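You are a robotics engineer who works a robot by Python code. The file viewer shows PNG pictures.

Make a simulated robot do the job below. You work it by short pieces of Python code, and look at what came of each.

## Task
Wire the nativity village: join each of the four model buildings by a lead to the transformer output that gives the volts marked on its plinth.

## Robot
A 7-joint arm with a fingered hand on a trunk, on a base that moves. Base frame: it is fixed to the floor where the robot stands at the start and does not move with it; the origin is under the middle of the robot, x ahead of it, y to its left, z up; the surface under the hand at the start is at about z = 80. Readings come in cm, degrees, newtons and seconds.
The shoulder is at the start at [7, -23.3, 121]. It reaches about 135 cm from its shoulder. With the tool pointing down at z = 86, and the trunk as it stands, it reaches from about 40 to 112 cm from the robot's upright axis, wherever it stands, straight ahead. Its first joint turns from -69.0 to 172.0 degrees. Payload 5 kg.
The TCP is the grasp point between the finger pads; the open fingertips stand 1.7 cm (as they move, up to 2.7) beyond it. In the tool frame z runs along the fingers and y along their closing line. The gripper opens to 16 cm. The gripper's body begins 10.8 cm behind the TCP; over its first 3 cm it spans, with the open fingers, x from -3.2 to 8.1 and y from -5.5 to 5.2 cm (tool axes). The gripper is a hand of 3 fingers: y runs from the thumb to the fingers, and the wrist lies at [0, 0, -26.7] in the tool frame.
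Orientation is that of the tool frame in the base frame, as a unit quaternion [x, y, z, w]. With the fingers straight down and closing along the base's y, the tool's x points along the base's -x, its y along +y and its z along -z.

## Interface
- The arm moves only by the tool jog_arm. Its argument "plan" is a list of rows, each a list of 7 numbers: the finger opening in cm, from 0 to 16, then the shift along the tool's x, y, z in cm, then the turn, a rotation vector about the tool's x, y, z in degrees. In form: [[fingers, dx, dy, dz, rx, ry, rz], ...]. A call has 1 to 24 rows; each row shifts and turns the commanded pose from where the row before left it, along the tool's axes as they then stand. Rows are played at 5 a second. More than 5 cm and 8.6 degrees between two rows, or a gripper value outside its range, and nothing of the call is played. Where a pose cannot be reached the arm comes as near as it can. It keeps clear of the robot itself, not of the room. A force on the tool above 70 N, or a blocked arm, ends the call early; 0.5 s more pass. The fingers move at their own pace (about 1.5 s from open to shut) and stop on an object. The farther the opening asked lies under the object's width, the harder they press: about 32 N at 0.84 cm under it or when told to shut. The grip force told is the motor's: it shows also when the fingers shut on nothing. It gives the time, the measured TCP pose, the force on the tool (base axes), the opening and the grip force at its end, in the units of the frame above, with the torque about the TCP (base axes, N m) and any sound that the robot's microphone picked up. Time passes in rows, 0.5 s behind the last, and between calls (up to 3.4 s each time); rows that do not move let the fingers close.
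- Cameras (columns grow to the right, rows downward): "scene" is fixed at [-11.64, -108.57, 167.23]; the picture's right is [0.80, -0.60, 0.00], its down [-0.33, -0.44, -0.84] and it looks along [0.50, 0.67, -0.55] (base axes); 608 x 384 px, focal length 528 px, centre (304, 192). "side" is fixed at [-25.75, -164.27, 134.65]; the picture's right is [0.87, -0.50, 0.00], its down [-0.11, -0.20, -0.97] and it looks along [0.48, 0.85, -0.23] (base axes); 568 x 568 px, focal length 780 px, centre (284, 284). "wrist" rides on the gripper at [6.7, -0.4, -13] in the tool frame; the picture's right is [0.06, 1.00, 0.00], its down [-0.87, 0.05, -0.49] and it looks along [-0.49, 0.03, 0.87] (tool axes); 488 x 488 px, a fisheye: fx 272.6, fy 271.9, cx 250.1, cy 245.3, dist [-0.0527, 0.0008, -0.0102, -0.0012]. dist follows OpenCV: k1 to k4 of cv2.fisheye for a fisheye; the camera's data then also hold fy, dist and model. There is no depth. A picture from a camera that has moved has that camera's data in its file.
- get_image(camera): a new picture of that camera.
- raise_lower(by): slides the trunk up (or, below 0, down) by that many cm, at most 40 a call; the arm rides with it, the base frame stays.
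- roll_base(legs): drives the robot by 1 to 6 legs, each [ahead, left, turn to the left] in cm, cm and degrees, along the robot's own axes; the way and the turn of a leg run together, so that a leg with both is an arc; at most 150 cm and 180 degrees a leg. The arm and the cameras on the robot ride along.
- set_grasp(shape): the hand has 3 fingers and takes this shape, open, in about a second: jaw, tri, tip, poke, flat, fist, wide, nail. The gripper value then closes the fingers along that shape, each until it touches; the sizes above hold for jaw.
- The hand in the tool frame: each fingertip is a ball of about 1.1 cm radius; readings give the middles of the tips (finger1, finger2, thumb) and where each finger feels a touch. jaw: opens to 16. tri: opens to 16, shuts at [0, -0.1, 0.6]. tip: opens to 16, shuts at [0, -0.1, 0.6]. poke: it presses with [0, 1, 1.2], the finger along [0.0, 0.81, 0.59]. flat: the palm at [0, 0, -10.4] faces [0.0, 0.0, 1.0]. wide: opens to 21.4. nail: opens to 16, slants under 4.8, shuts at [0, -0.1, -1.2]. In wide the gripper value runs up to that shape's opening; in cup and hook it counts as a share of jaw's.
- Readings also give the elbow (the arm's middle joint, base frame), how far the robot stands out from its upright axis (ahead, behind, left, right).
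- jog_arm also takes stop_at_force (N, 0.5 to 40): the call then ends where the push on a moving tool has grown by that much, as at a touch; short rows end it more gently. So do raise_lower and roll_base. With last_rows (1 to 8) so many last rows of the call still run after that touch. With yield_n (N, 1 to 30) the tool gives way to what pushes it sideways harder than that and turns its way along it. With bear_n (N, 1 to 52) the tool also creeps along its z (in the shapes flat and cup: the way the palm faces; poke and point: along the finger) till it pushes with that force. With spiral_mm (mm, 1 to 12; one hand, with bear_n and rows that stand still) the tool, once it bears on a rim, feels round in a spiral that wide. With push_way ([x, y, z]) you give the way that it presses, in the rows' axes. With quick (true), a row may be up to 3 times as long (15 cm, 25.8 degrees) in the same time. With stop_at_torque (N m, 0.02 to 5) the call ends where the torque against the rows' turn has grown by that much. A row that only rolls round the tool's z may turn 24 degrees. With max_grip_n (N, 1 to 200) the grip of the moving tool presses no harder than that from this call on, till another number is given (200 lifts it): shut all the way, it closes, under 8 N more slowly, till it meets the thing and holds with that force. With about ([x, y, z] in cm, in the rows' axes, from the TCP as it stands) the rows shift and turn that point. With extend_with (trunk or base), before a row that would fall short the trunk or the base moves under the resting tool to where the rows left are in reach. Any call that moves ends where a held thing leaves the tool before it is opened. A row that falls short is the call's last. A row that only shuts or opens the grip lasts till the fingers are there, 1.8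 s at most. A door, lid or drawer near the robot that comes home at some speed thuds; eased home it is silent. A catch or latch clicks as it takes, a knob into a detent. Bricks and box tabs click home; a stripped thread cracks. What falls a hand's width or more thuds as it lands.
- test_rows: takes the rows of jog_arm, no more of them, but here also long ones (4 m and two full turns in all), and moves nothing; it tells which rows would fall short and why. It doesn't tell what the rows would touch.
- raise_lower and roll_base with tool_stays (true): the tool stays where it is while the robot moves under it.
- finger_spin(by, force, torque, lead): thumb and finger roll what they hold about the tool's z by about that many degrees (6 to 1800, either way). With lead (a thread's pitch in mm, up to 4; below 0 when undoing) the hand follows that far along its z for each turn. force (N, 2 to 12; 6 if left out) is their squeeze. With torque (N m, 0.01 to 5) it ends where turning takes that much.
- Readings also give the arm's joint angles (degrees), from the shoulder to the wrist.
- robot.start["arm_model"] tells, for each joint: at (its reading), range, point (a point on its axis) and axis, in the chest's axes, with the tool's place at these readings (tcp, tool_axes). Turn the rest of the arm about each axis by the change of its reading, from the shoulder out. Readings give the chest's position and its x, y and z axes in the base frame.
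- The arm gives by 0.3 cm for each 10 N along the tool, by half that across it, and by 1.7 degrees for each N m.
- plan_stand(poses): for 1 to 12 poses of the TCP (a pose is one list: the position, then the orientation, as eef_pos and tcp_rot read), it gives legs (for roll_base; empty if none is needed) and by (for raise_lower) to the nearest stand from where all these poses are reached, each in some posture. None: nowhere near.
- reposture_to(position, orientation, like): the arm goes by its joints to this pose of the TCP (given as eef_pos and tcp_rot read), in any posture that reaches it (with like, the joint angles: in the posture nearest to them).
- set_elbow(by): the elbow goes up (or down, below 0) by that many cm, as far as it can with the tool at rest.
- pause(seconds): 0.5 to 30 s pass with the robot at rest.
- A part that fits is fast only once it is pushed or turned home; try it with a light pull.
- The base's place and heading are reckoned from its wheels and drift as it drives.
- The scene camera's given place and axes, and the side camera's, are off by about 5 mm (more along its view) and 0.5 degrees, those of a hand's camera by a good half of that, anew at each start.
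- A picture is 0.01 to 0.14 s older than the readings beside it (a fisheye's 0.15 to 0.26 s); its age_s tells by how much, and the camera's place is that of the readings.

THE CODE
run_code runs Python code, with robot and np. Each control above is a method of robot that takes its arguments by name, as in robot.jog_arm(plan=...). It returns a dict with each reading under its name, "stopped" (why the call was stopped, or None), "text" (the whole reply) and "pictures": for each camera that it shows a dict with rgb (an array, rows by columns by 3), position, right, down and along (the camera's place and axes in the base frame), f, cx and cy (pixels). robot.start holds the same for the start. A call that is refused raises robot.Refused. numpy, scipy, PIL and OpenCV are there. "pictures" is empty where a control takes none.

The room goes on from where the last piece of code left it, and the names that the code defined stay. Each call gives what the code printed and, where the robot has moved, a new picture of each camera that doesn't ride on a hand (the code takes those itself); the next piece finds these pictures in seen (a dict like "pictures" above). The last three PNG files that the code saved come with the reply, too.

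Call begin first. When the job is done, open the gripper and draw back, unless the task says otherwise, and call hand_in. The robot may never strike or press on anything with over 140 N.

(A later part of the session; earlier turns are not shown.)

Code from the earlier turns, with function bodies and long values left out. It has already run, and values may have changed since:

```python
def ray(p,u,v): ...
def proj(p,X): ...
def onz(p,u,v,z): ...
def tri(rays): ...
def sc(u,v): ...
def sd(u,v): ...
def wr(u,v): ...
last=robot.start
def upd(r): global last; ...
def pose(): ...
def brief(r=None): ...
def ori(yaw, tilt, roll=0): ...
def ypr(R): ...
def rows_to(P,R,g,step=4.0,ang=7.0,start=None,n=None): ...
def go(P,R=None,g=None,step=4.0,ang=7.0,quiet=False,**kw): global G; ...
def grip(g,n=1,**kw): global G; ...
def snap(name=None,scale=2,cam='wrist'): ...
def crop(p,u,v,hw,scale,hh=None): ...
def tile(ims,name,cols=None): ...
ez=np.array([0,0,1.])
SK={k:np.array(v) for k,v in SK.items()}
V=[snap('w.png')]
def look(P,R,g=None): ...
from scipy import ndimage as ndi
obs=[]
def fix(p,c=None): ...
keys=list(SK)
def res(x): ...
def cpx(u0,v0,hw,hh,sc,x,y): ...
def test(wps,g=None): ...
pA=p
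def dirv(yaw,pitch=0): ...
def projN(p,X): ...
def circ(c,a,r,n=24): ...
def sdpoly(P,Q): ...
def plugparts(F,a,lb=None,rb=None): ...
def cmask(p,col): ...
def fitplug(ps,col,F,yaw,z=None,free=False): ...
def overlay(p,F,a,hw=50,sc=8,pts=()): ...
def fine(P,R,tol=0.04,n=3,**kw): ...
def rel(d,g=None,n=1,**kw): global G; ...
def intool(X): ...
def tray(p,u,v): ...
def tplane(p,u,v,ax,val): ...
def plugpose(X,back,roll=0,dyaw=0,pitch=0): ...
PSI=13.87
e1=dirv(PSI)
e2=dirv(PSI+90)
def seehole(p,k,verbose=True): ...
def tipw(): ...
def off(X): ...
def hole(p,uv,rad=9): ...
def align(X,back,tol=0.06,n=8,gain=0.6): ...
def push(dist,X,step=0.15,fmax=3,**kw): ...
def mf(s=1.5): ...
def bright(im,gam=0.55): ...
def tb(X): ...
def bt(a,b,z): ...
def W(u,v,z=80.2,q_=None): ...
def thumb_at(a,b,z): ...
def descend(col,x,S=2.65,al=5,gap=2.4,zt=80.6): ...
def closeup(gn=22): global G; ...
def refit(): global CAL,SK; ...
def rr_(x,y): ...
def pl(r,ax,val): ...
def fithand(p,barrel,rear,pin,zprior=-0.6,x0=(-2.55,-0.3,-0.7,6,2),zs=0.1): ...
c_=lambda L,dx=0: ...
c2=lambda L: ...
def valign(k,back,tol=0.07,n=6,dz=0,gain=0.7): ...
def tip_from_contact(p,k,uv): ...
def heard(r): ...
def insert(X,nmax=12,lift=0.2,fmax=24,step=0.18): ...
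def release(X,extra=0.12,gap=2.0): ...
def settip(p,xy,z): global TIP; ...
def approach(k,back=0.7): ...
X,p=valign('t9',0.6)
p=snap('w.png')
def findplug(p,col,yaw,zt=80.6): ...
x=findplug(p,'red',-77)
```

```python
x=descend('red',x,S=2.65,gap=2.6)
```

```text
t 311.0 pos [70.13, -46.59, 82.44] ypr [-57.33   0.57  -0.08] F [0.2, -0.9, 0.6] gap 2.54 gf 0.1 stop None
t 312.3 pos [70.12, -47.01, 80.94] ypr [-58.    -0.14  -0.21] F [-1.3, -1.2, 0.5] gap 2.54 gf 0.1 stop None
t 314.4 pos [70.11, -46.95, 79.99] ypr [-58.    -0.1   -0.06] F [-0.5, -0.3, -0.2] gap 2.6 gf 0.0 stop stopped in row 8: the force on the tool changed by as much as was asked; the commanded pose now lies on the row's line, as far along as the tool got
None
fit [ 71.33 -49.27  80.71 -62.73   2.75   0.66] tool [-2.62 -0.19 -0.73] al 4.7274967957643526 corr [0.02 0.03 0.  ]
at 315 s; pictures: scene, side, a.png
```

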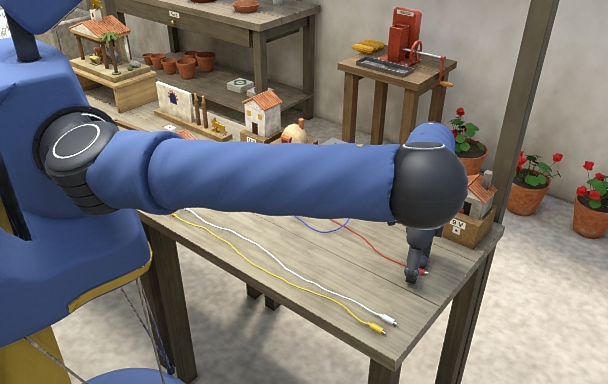

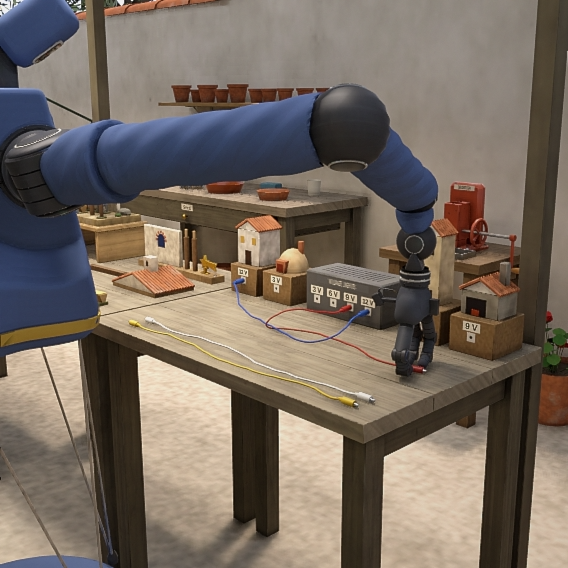

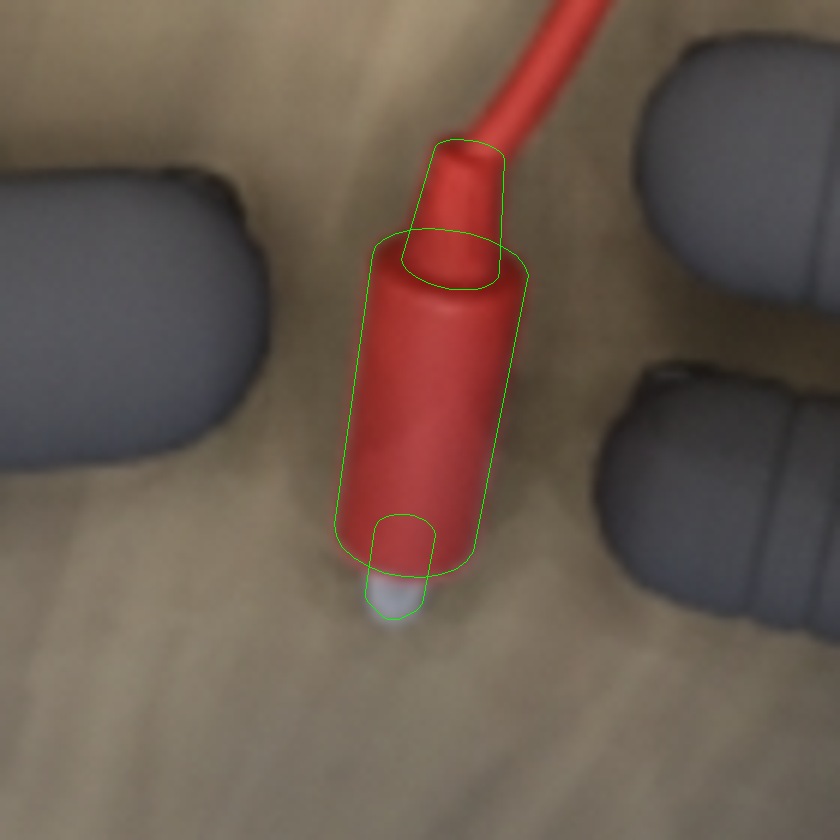

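```python
PP=closeup(22)
```

```text
0.48 [[1.28, 0.08, -0.85], [-1.59, 0.52, -0.73], [0.06, -0.85, -1.03]] [70.14, -46.97, 79.83]
0.45 [[1.26, 0.11, -0.74], [-1.5, 0.31, -0.94], [0.08, -0.79, -1.01]] None
0.21 [[1.32, 0.24, -0.81], [-1.53, 0.35, -0.93], [-0.11, -0.72, -0.99]] 21.8
0.18 [[1.29, 0.21, -0.82], [-1.56, 0.42, -0.91], [-0.2, -0.74, -0.97]] [[1.44, 0.85, -1.21], [-1.53, 1.14, -1.01], [0.03, -1.53, -1.36]]
at 323 s; pictures: scene, side, a.png
```

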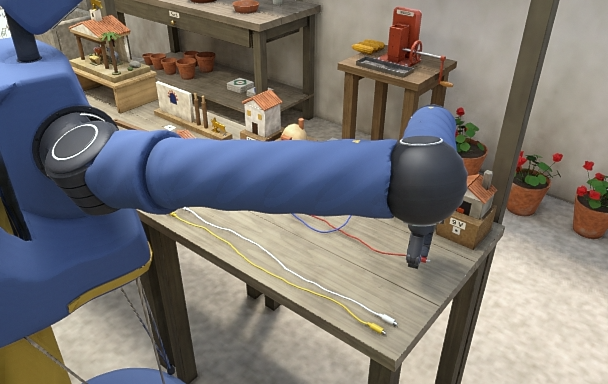

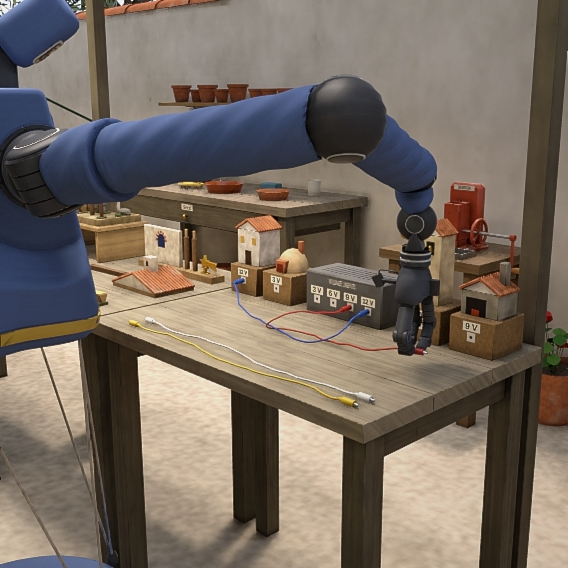

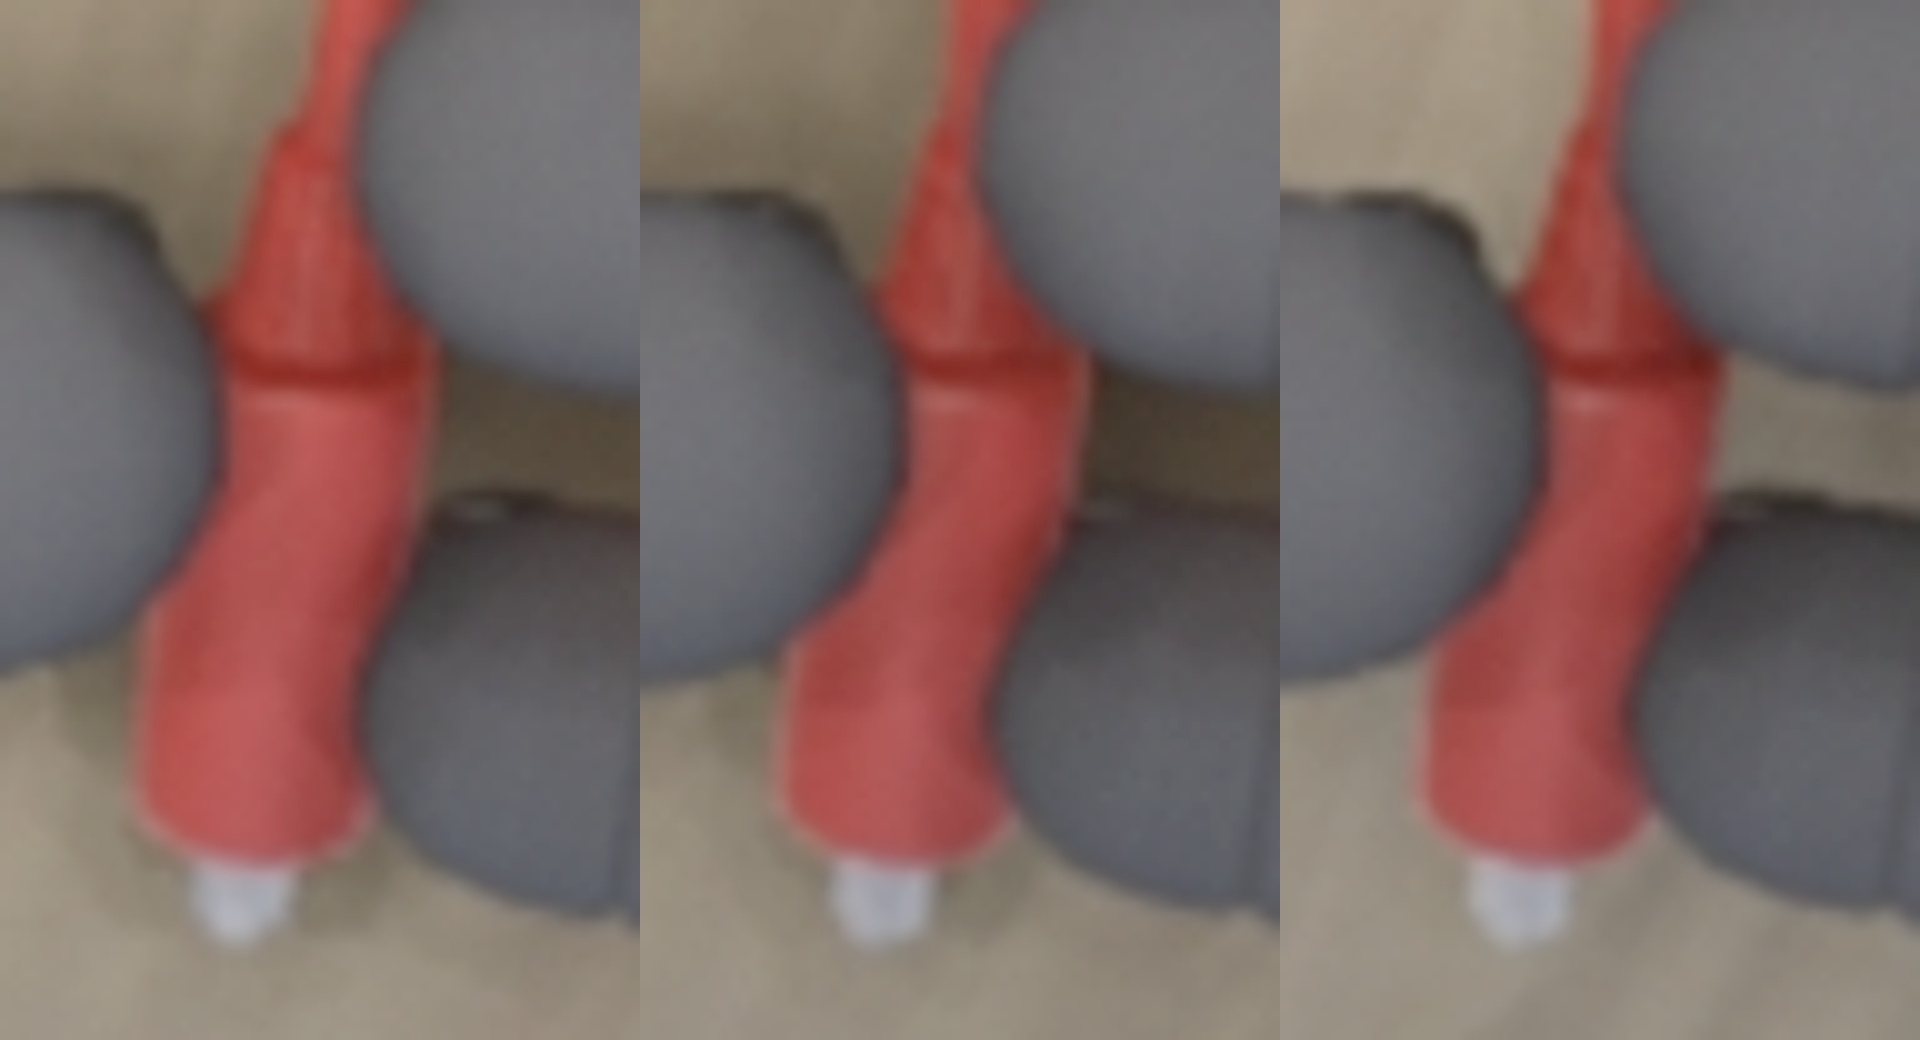

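```python
TIP=np.array([-3.55,-0.35,-0.85]);AL=4.5
P,R=plugpose(SK['f9'],7)
go(P+ez*2,R,step=1.2,ang=5)
P,R=plugpose(SK['f9'],2.2)
go(P,R,step=0.8,stop_at_force=4)
upd(robot.pause(seconds=.5));p=snap('w.png');print(last['touch'])
bright(crop(p,243,275,42,10,58),.65).save('a.png');seehole(p,'f9')
```

```text
t 326.3 pos [76.98, -48.06, 85.26] ypr [18.19  0.13  0.1 ] F [0.2, 0.5, 0.0] gap 0.15 gf 5.0 stop None
t 328.9 pos [81.63, -46.67, 83.39] ypr [18.53  0.32 -0.17] F [0.0, 0.3, -0.3] gap 0.15 gf 4.6 stop None
[[1.28, 0.12, -0.67], [-1.53, 0.34, -0.75], [-0.13, -0.72, -0.96]]
hole px [234.09 322.31] pred [233.98 318.37] on face de2,dz 0.023934256782368473 0.34005912430366436
at 329 s; pictures: scene, side, w.png, a.png
```

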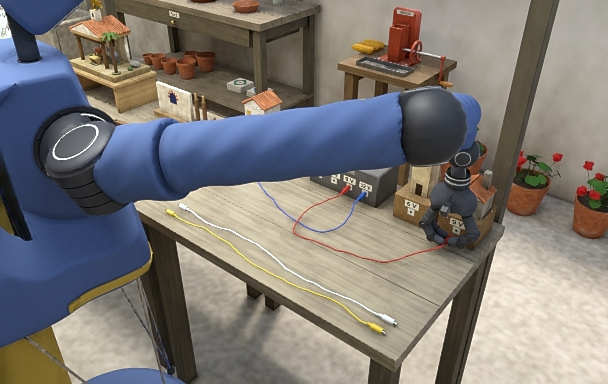

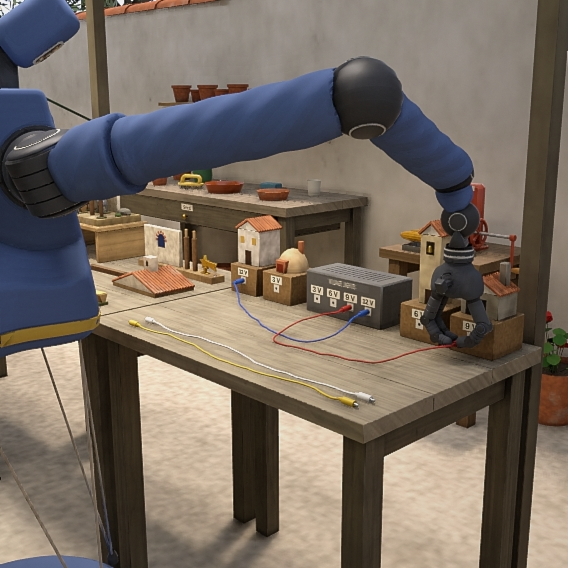

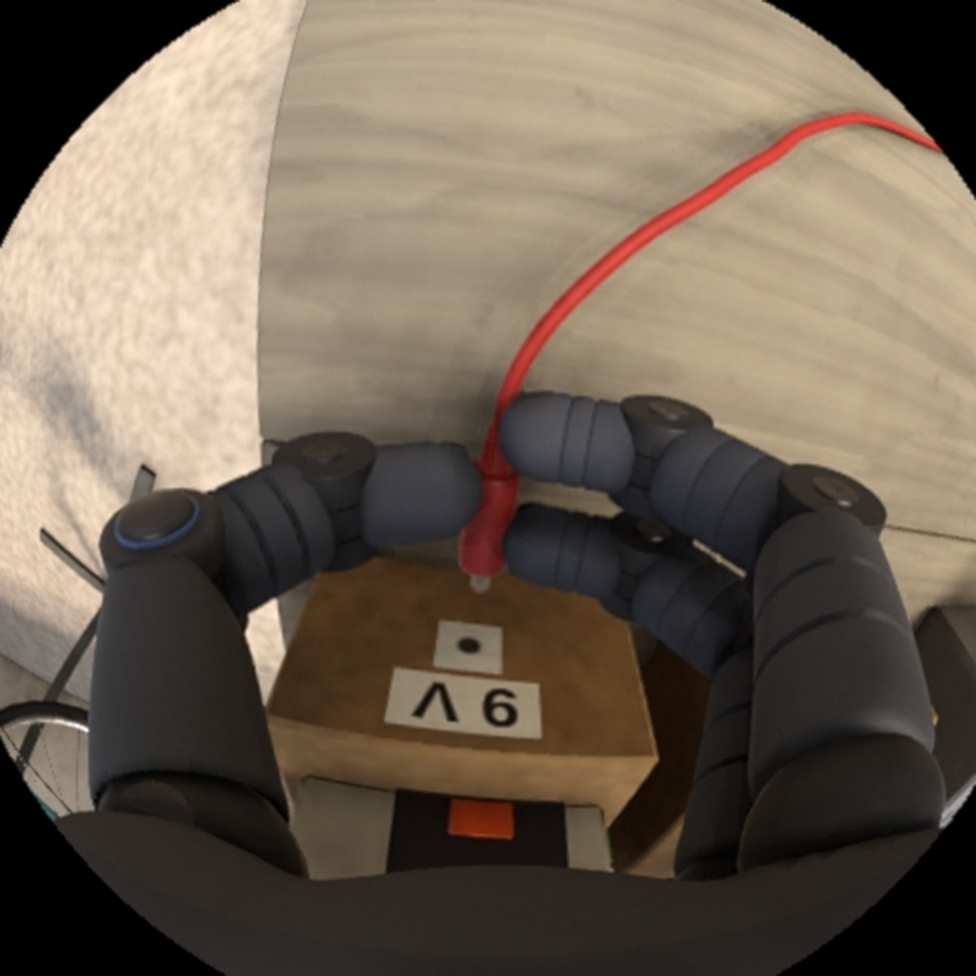

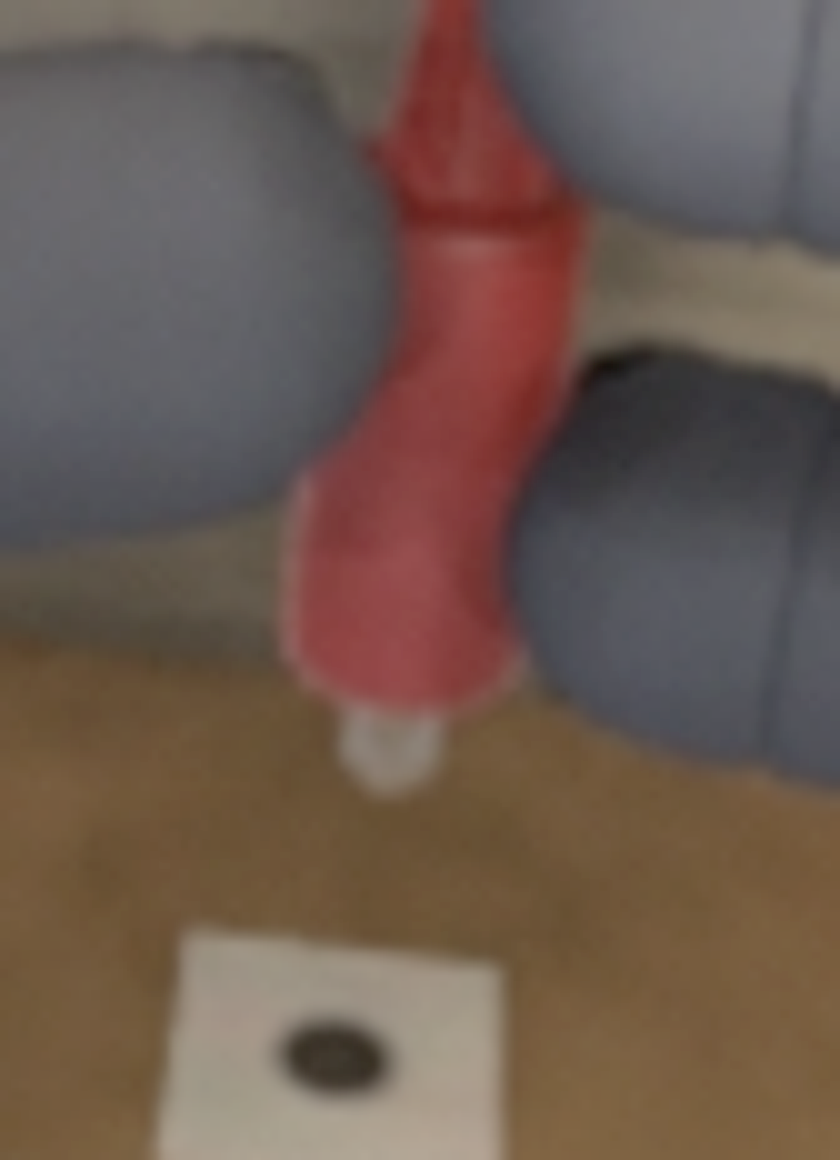

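```python
def addobs(p,k):
    h=hole(p,proj(fix(p),SK[k]),8);obs.append((len(V),k,h));V.append(p)
addobs(p,'f9')
h=hole(pA,(425.5,86),1);print(h)
obs.append((len(V),'b6',np.array([425.7,86.0])));V.append(pA)
s=refit()
for k in ['f9','b6']: SK[k]=s.x[6+3*keys.index(k):9+3*keys.index(k)].copy()
seehole(p,'f9')
settip(p,(388,800),-0.8)
X,p=approach('f9')
```

```text
[425.51  85.99]
[ 0.06 -0.    0.51 -0.2  -0.01 -0.24] 9.280936012246233
[0.08 0.09 0.11 0.17 0.18 0.18]
h12 [74.04  9.11 83.91] [0.16 0.1  0.13]
o3 [74.   -4.55 83.92] [0.14 0.07 0.13]
t3 [ 73.82 -19.47  84.  ] [0.09 0.09 0.12]
t6 [ 73.85 -25.11  83.98] [0.08 0.07 0.12]
t9 [ 73.86 -30.76  83.96] [0.08 0.07 0.12]
t12 [ 73.89 -36.41  83.94] [0.07 0.07 0.12]
b6 [ 74.04 -51.4   83.95] [0.12 0.1  0.13]
f9 [ 74.08 -65.02  83.94] [0.14 0.07 0.13]
hole px [234.09 322.31] pred [233.74 319.78] on face de2,dz 0.033121002939662504 0.21858355927302853
TIP [-3.68 -0.32 -0.8 ]
  vis off [-0.94 -0.1  -0.21]
  vis off [-0.84 -0.02  0.02]
off [ 0.33 -0.1   0.19] F(e1,e2,z) [-1.58  0.7   0.5 ] gap 0.15 touch [[1.13, 0.13, -0.28], [-1.52, 0.4, -0.82], [-0.2, -0.78, -0.71]] stopped in row 10: the force on the tool changed by as much as was asked; the commanded pose now lies on the row's line, as far along as the tool got []
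[-1.76  0.54 -0.37]
at 335 s; pictures: scene, side, a.png
```

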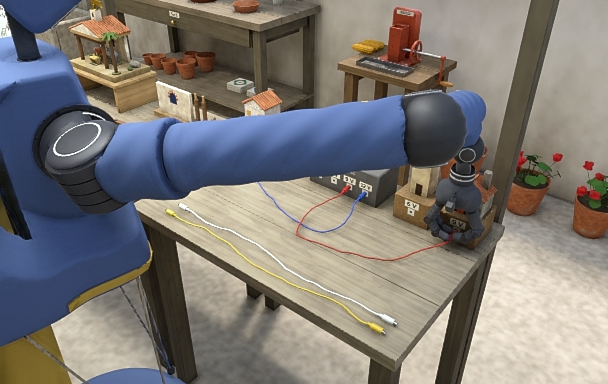

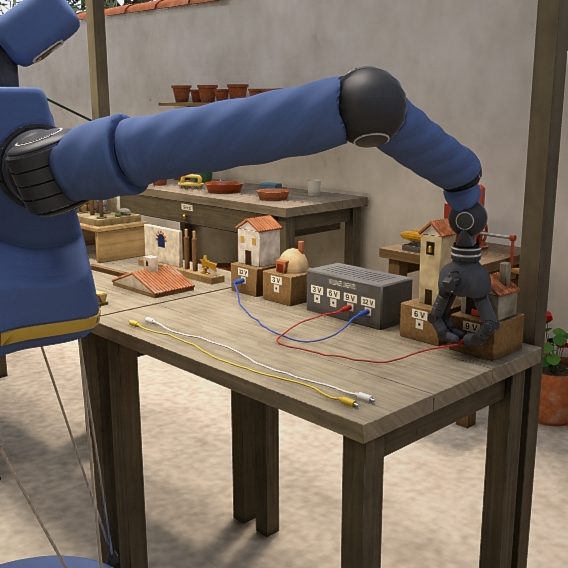

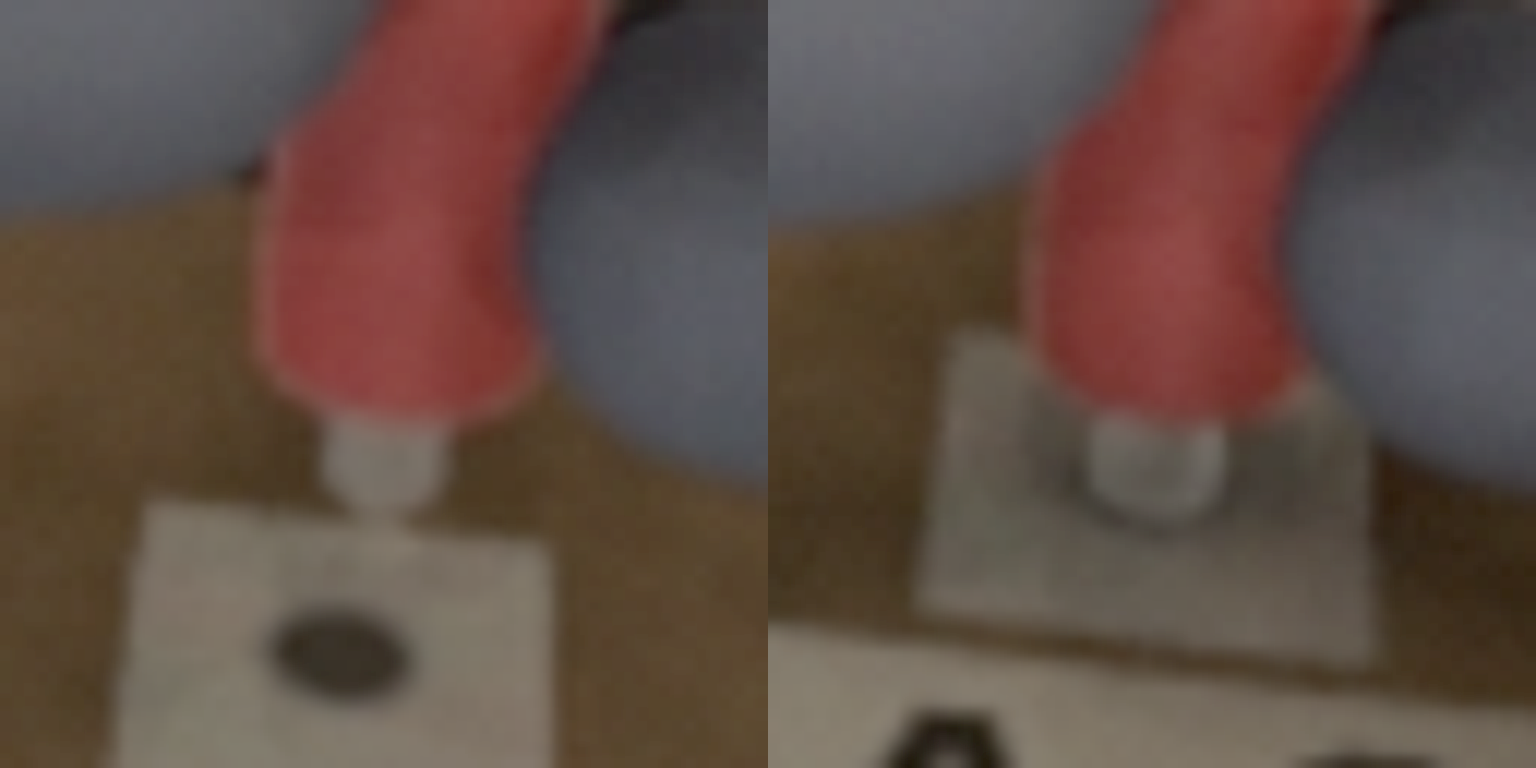

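```python
r=grip(0,4,max_grip_n=25);print(r['grasp_force'],r['finger_gap'],r['touch'])
if r['grasp_force']>15: ok=insert(X,nmax=9,lift=0.1,fmax=19)
```

```text
23.2 0.0 [[0.92, 0.03, -0.2], [-1.45, 0.27, -0.86], [-0.15, -0.75, -0.43]]
0 off [ 0.39 -0.08  0.17] F [-3.52 -0.79 -0.16] gf 24.9 gap 0.0 tq [0.03, 0.0, -0.01] t2 [-1.52, 0.37, -0.86] [] 
1 off [ 0.4 -0.1  0.2] F [-7.2   0.09  0.35] gf 25.1 gap 0.0 tq [-0.01, -0.03, -0.01] t2 [-1.5, 0.28, -0.82] [] 
2 off [0.39 0.01 0.05] F [-11.41   0.21  -0.1 ] gf 24.8 gap 0.0 tq [0.01, -0.07, -0.02] t2 [-1.42, 0.23, -0.76] [] 
3 off [0.43 0.01 0.06] F [-13.37   0.06   0.22] gf 24.6 gap 0.0 tq [0.04, -0.09, -0.04] t2 [-1.54, 0.36, -0.85] [] 
4 off [ 0.63 -0.09  0.18] F [-18.91   1.27   0.17] gf 24.9 gap 0.0 tq [0.03, -0.11, -0.01] t2 [-1.49, 0.49, -0.85] [] 
5 off [ 0.71 -0.32  0.14] F [-22.29  -0.19   1.02] gf 25.2 gap 0.0 tq [0.03, -0.13, -0.02] t2 [-1.47, 0.37, -0.81] []
at 344 s; pictures: scene, side, a.png
```

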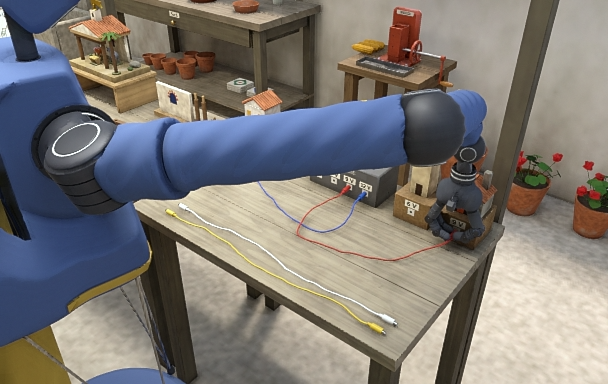

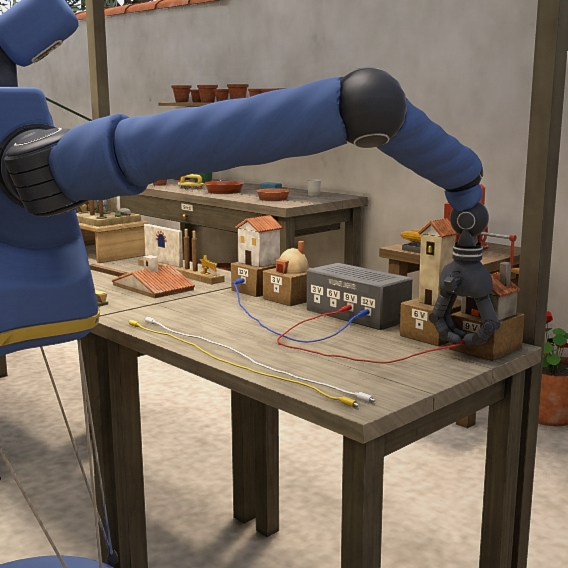

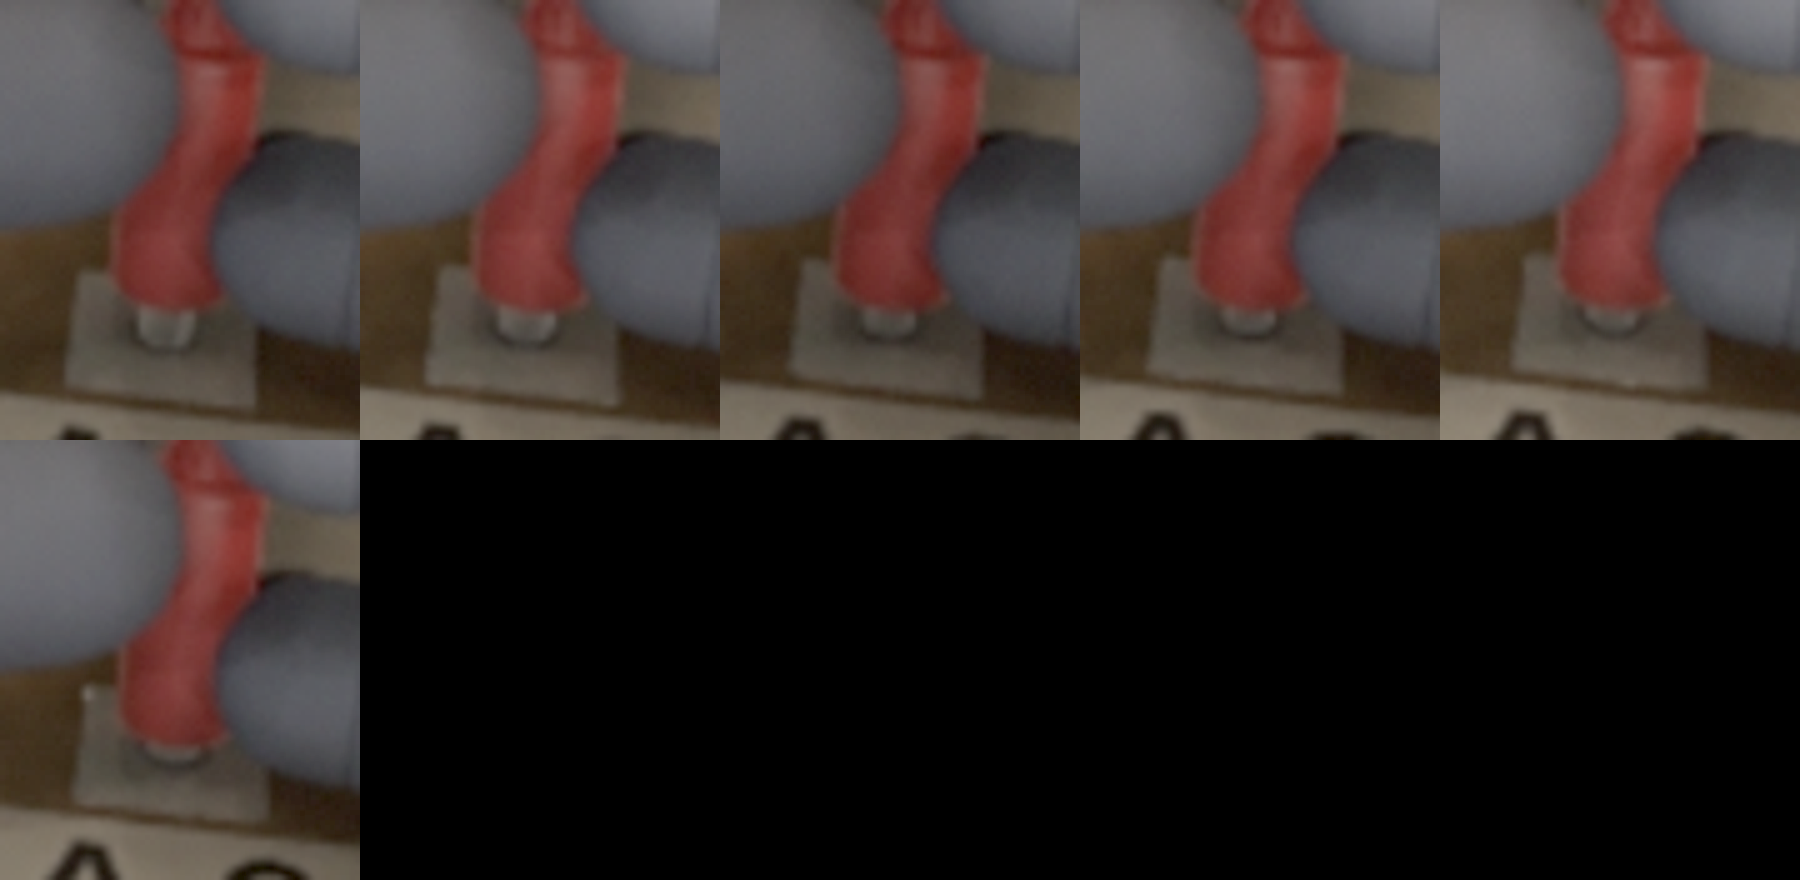

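```python
ims=[]
for i in range(4):
    r=rel(ez*0.12-e1*(0.06 if i==0 else 0));h=heard(r)
    print(mf(.6),off(X),last['touch'],last['wrist_torque'],last['grasp_force'],h);p=snap();ims.append(bright(crop(p,243,270,36,6,44),.6))
    if h: break
tile(ims,'a.png')
```

```text
[-21.99  -0.68  -0.13] [ 0.72 -0.32  0.16] [[1.19, 0.12, -0.27], [-1.48, 0.35, -0.71], [-0.26, -0.71, -0.64]] [0.0, -0.11, -0.02] 24.3 []
[-14.54  -1.21  -1.65] [ 0.85 -0.07  0.22] [[1.11, 0.17, -0.21], [-1.4, 0.33, -0.71], [-0.21, -0.73, -0.49]] [-0.01, 0.01, -0.09] 25.5 []
[-8.82 -2.75 -4.7 ] [ 0.99 -0.16  0.39] [[1.07, 0.12, -0.22], [-1.27, 0.3, -0.5], [-0.32, -0.74, -0.57]] [-0.01, 0.09, -0.11] 25.0 ['heard: snap']
at 347 s; pictures: scene, side, a.png
```

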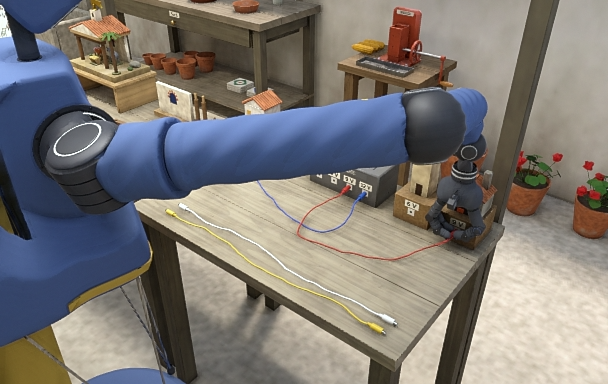

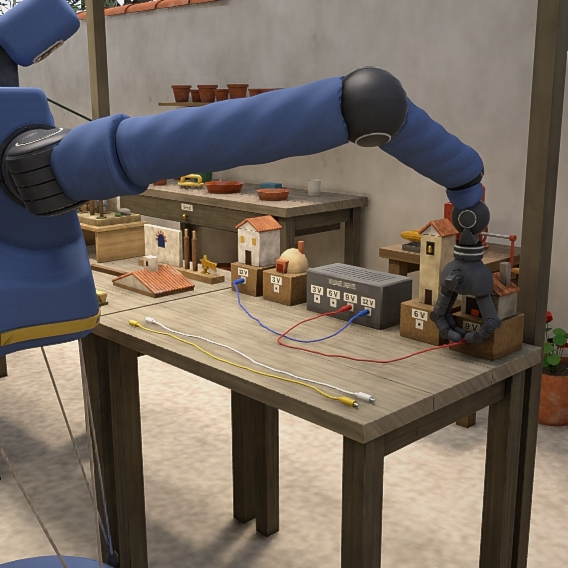

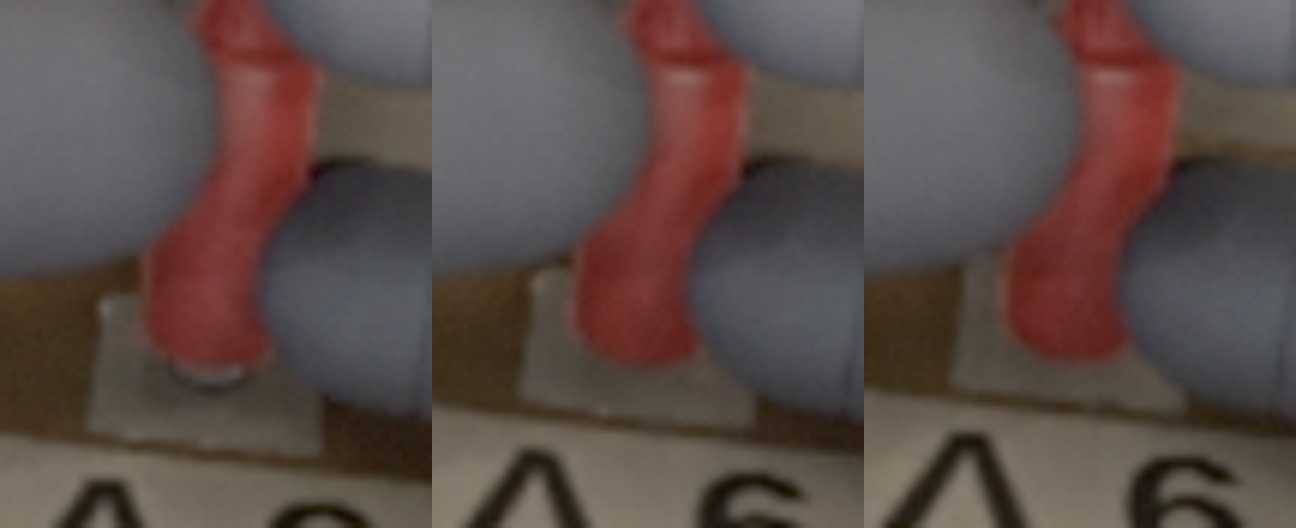

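```python
rel(-ez*0.1-e2*0.07+e1*0.08);print(mf(.5))
p=release(X,extra=0.12,gap=2.1)
```

```text
[-10.2   -0.81  -3.2 ]
seat [-13.12  -1.03  -2.13] [ 1.01 -0.19  0.36] []
[-8.45 -0.95 -0.48] [ 1.01 -0.19  0.36] []
[-7.6  -0.06 -1.29] [ 1.01 -0.19  0.36] []
[-2.65 -0.84 -3.52] [ 1.   -0.19  0.38] []
[ 1.33 -1.85 -2.9 ] [ 0.99 -0.19  0.39] []
[ 4.64 -1.05 -3.58] [ 0.99 -0.19  0.41] []
2.09 None []
t 357.1 pos [83.99, -46.16, 85.21] ypr [18.53  0.23 -0.04] F [-0.3, -0.1, -1.1] gap 2.09 gf 0.0 stop None
t 358.8 pos [82.5, -46.52, 87.71] ypr [18.53  0.23 -0.04] F [-0.4, 0.4, 0.9] gap 2.09 gf 0.1 stop None
at 359 s; pictures: scene, side, w.png
```

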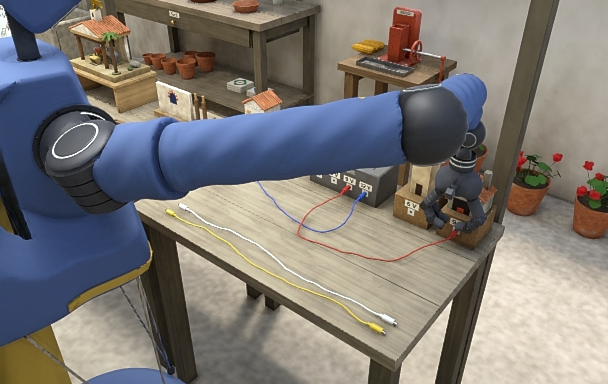

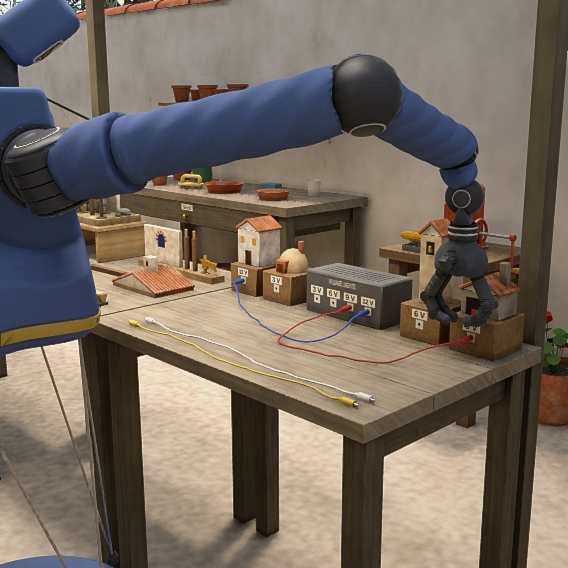

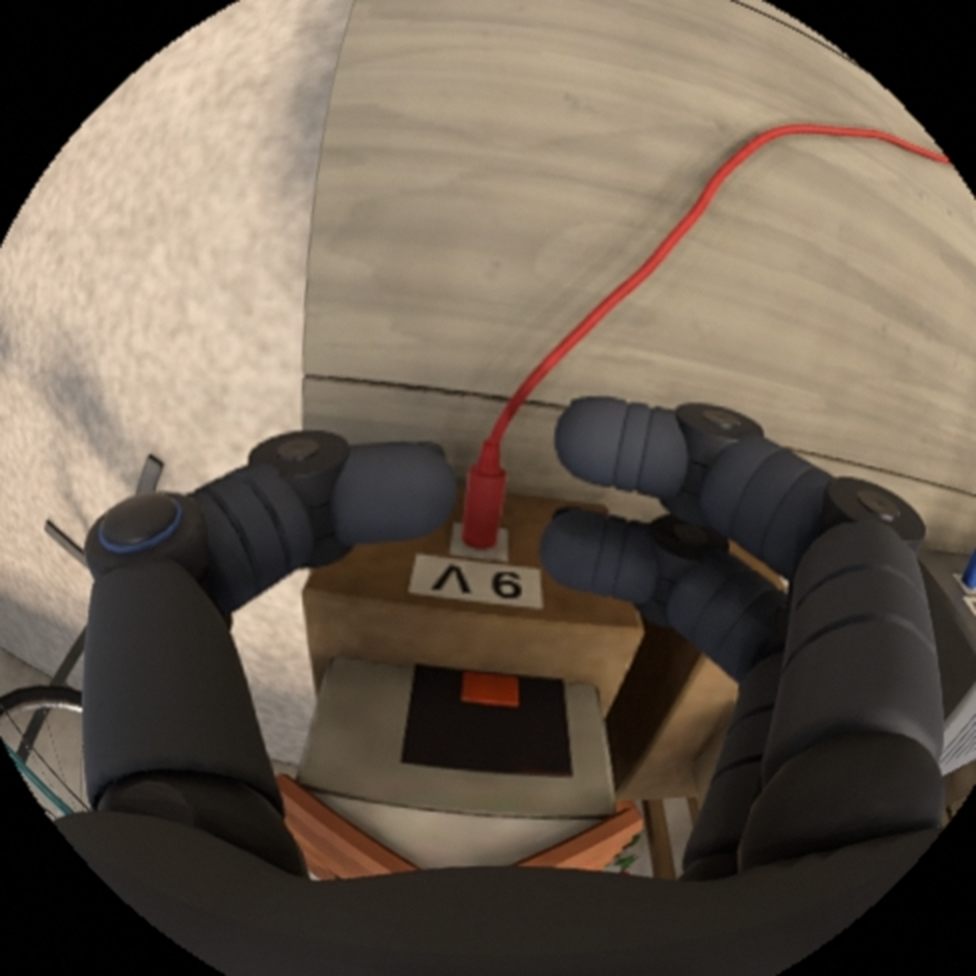

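```python
go(pose()[0]-e1*6+ez*3,ori(PSI,0),g=3.3)
test([([60,-50,91],ori(-50,0)),([52,-54,87],ori(-72,0)),([52,-54,80],ori(-72,0))])
go([62,-50,91],ori(-45,0))
go([52.5,-54,87],ori(-72,0));upd(robot.pause(seconds=.7))
p=snap('w.png');print(last['text'])
```

```text
t 360.2 pos [76.71, -47.89, 90.63] ypr [13.67  0.48  0.17] F [-0.6, 0.7, -0.5] gap 3.12 gf 0.1 stop None
5 every row is in reach
fingertips at the last pose, as now bent (base frame): [[54.0, -51.8, 81.4], [55.0, -54.7, 81.5], [49.3, -55.0, 81.6]]
t 362.5 pos [62.02, -50.07, 91.16] ypr [-44.77  -0.29  -0.49] F [0.2, -0.1, 0.4] gap 3.12 gf 0.1 stop None
t 363.8 pos [52.42, -53.96, 86.84] ypr [-72.18  -0.02   0.41] F [0.4, 0.5, -0.5] gap 3.12 gf 0.1 stop None
t: 364.5
eef_pos: [52.37, -53.96, 86.88]
tcp_rot: [0.588, 0.809, 0.0, 0.001]
contact_force: [-0.3, -0.7, 0.2]
mean force: [0.01, 0.05, 0.26]
wrist_torque: [-0.02, -0.02, -0.02]
finger_gap: 3.12
grasp_force: 0.1
shape: nail
fingertips: [[1.53, 2.67, -1.1], [-1.45, 2.73, -1.14], [-0.03, -2.8, -1.29]]
joint angles: [132.5, 80.4, -134.8, 125.1, -84.1, 3.3, 114.3]
elbow: [17.5, -78.12, 127.45]
trunk travel left (down, up): [-60.4, 33.6]
robot x, y, heading: [0.1, 0.1, 0.2]
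stands out: [61.6, 28.0, 28.0, 88.1]
chest position: [0.4, -0.74, 121.27]
chest axes: [[1.0, -0.0001, -0.0026], [0.0001, 1.0, 0.0059], [0.0026, -0.0059, 1.0]]
at 364 s; pictures: scene, side, w.png
```

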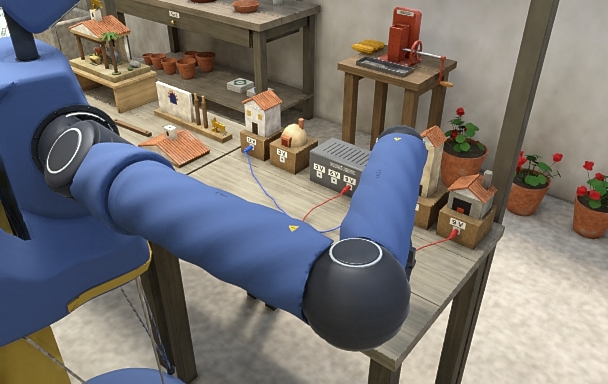

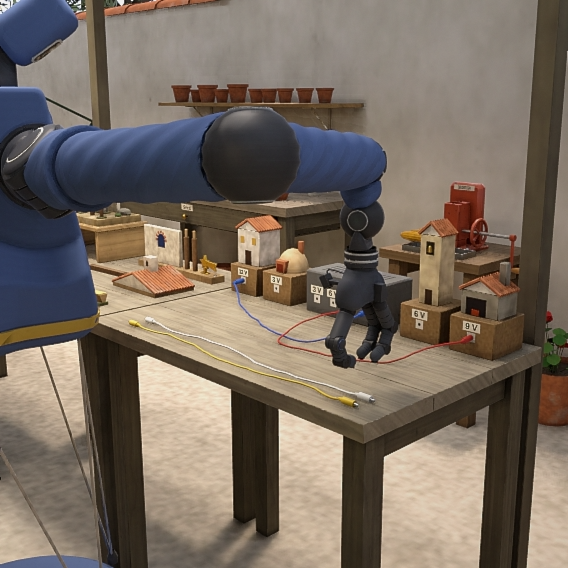

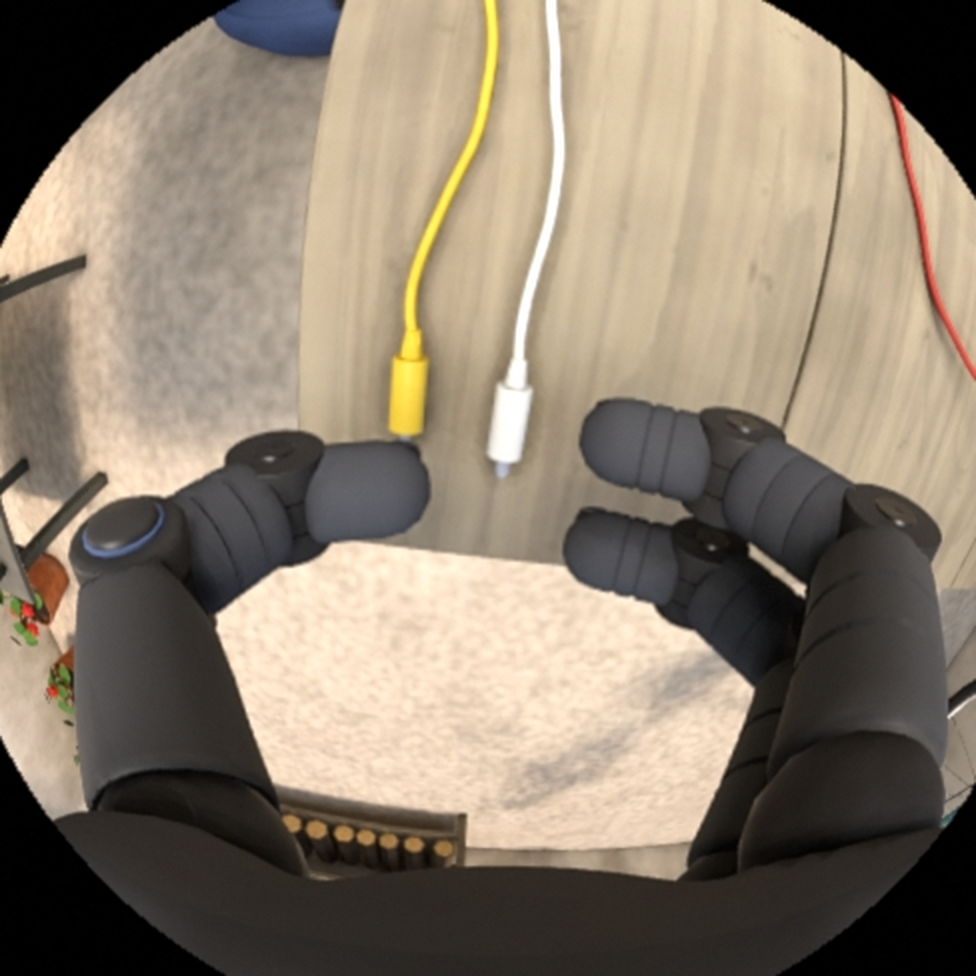

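```python
q=fix(p)
xw=fitplug([p],'white',W(506,458,80.6,q),-77,z=80.6);xy=fitplug([p],'yellow',W(406,430,80.6,q),-75,z=80.6)
print(xw,tb(xw[:3]),xy,tb(xy[:3]))
for uv in [(518,360),(527,300),(548,230),(558,160)]: print('white',tb(W(*uv,80.3,q)))
for uv in [(412,330),(416,270),(445,205),(478,130)]: print('yellow',tb(W(*uv,80.3,q)))
for uv in [(300,400),(315,130),(450,552)]: print('edge',tb(W(*uv,80,q)))
tile([overlay(p,xw[:3],dirv(xw[3]),40,8),overlay(p,xy[:3],dirv(xy[3]),40,8)],'a.png')
upd(robot.set_grasp(shape='jaw'));r=grip(9,3);th=np.array(r['fingertips'][2])
```

```text
[ 53.63 -56.48  80.6  -76.83   2.75   0.63] [ 38.53 -67.69  80.6 ] [ 49.63 -56.58  80.6  -76.4    2.75   0.63] [ 34.62 -66.82  80.6 ]
white [ 38.51 -63.78  80.3 ]
white [ 38.49 -61.5   80.3 ]
white [ 38.83 -58.83  80.3 ]
white [ 38.78 -56.18  80.3 ]
yellow [ 34.55 -63.11  80.3 ]
yellow [ 34.47 -60.87  80.3 ]
yellow [ 35.2  -58.39  80.3 ]
yellow [ 35.94 -55.44  80.3 ]
edge [ 30.15 -66.43  80.  ]
edge [ 29.99 -55.56  80.  ]
edge [ 36.86 -72.89  80.  ]
at 368 s; pictures: scene, side, a.png
```

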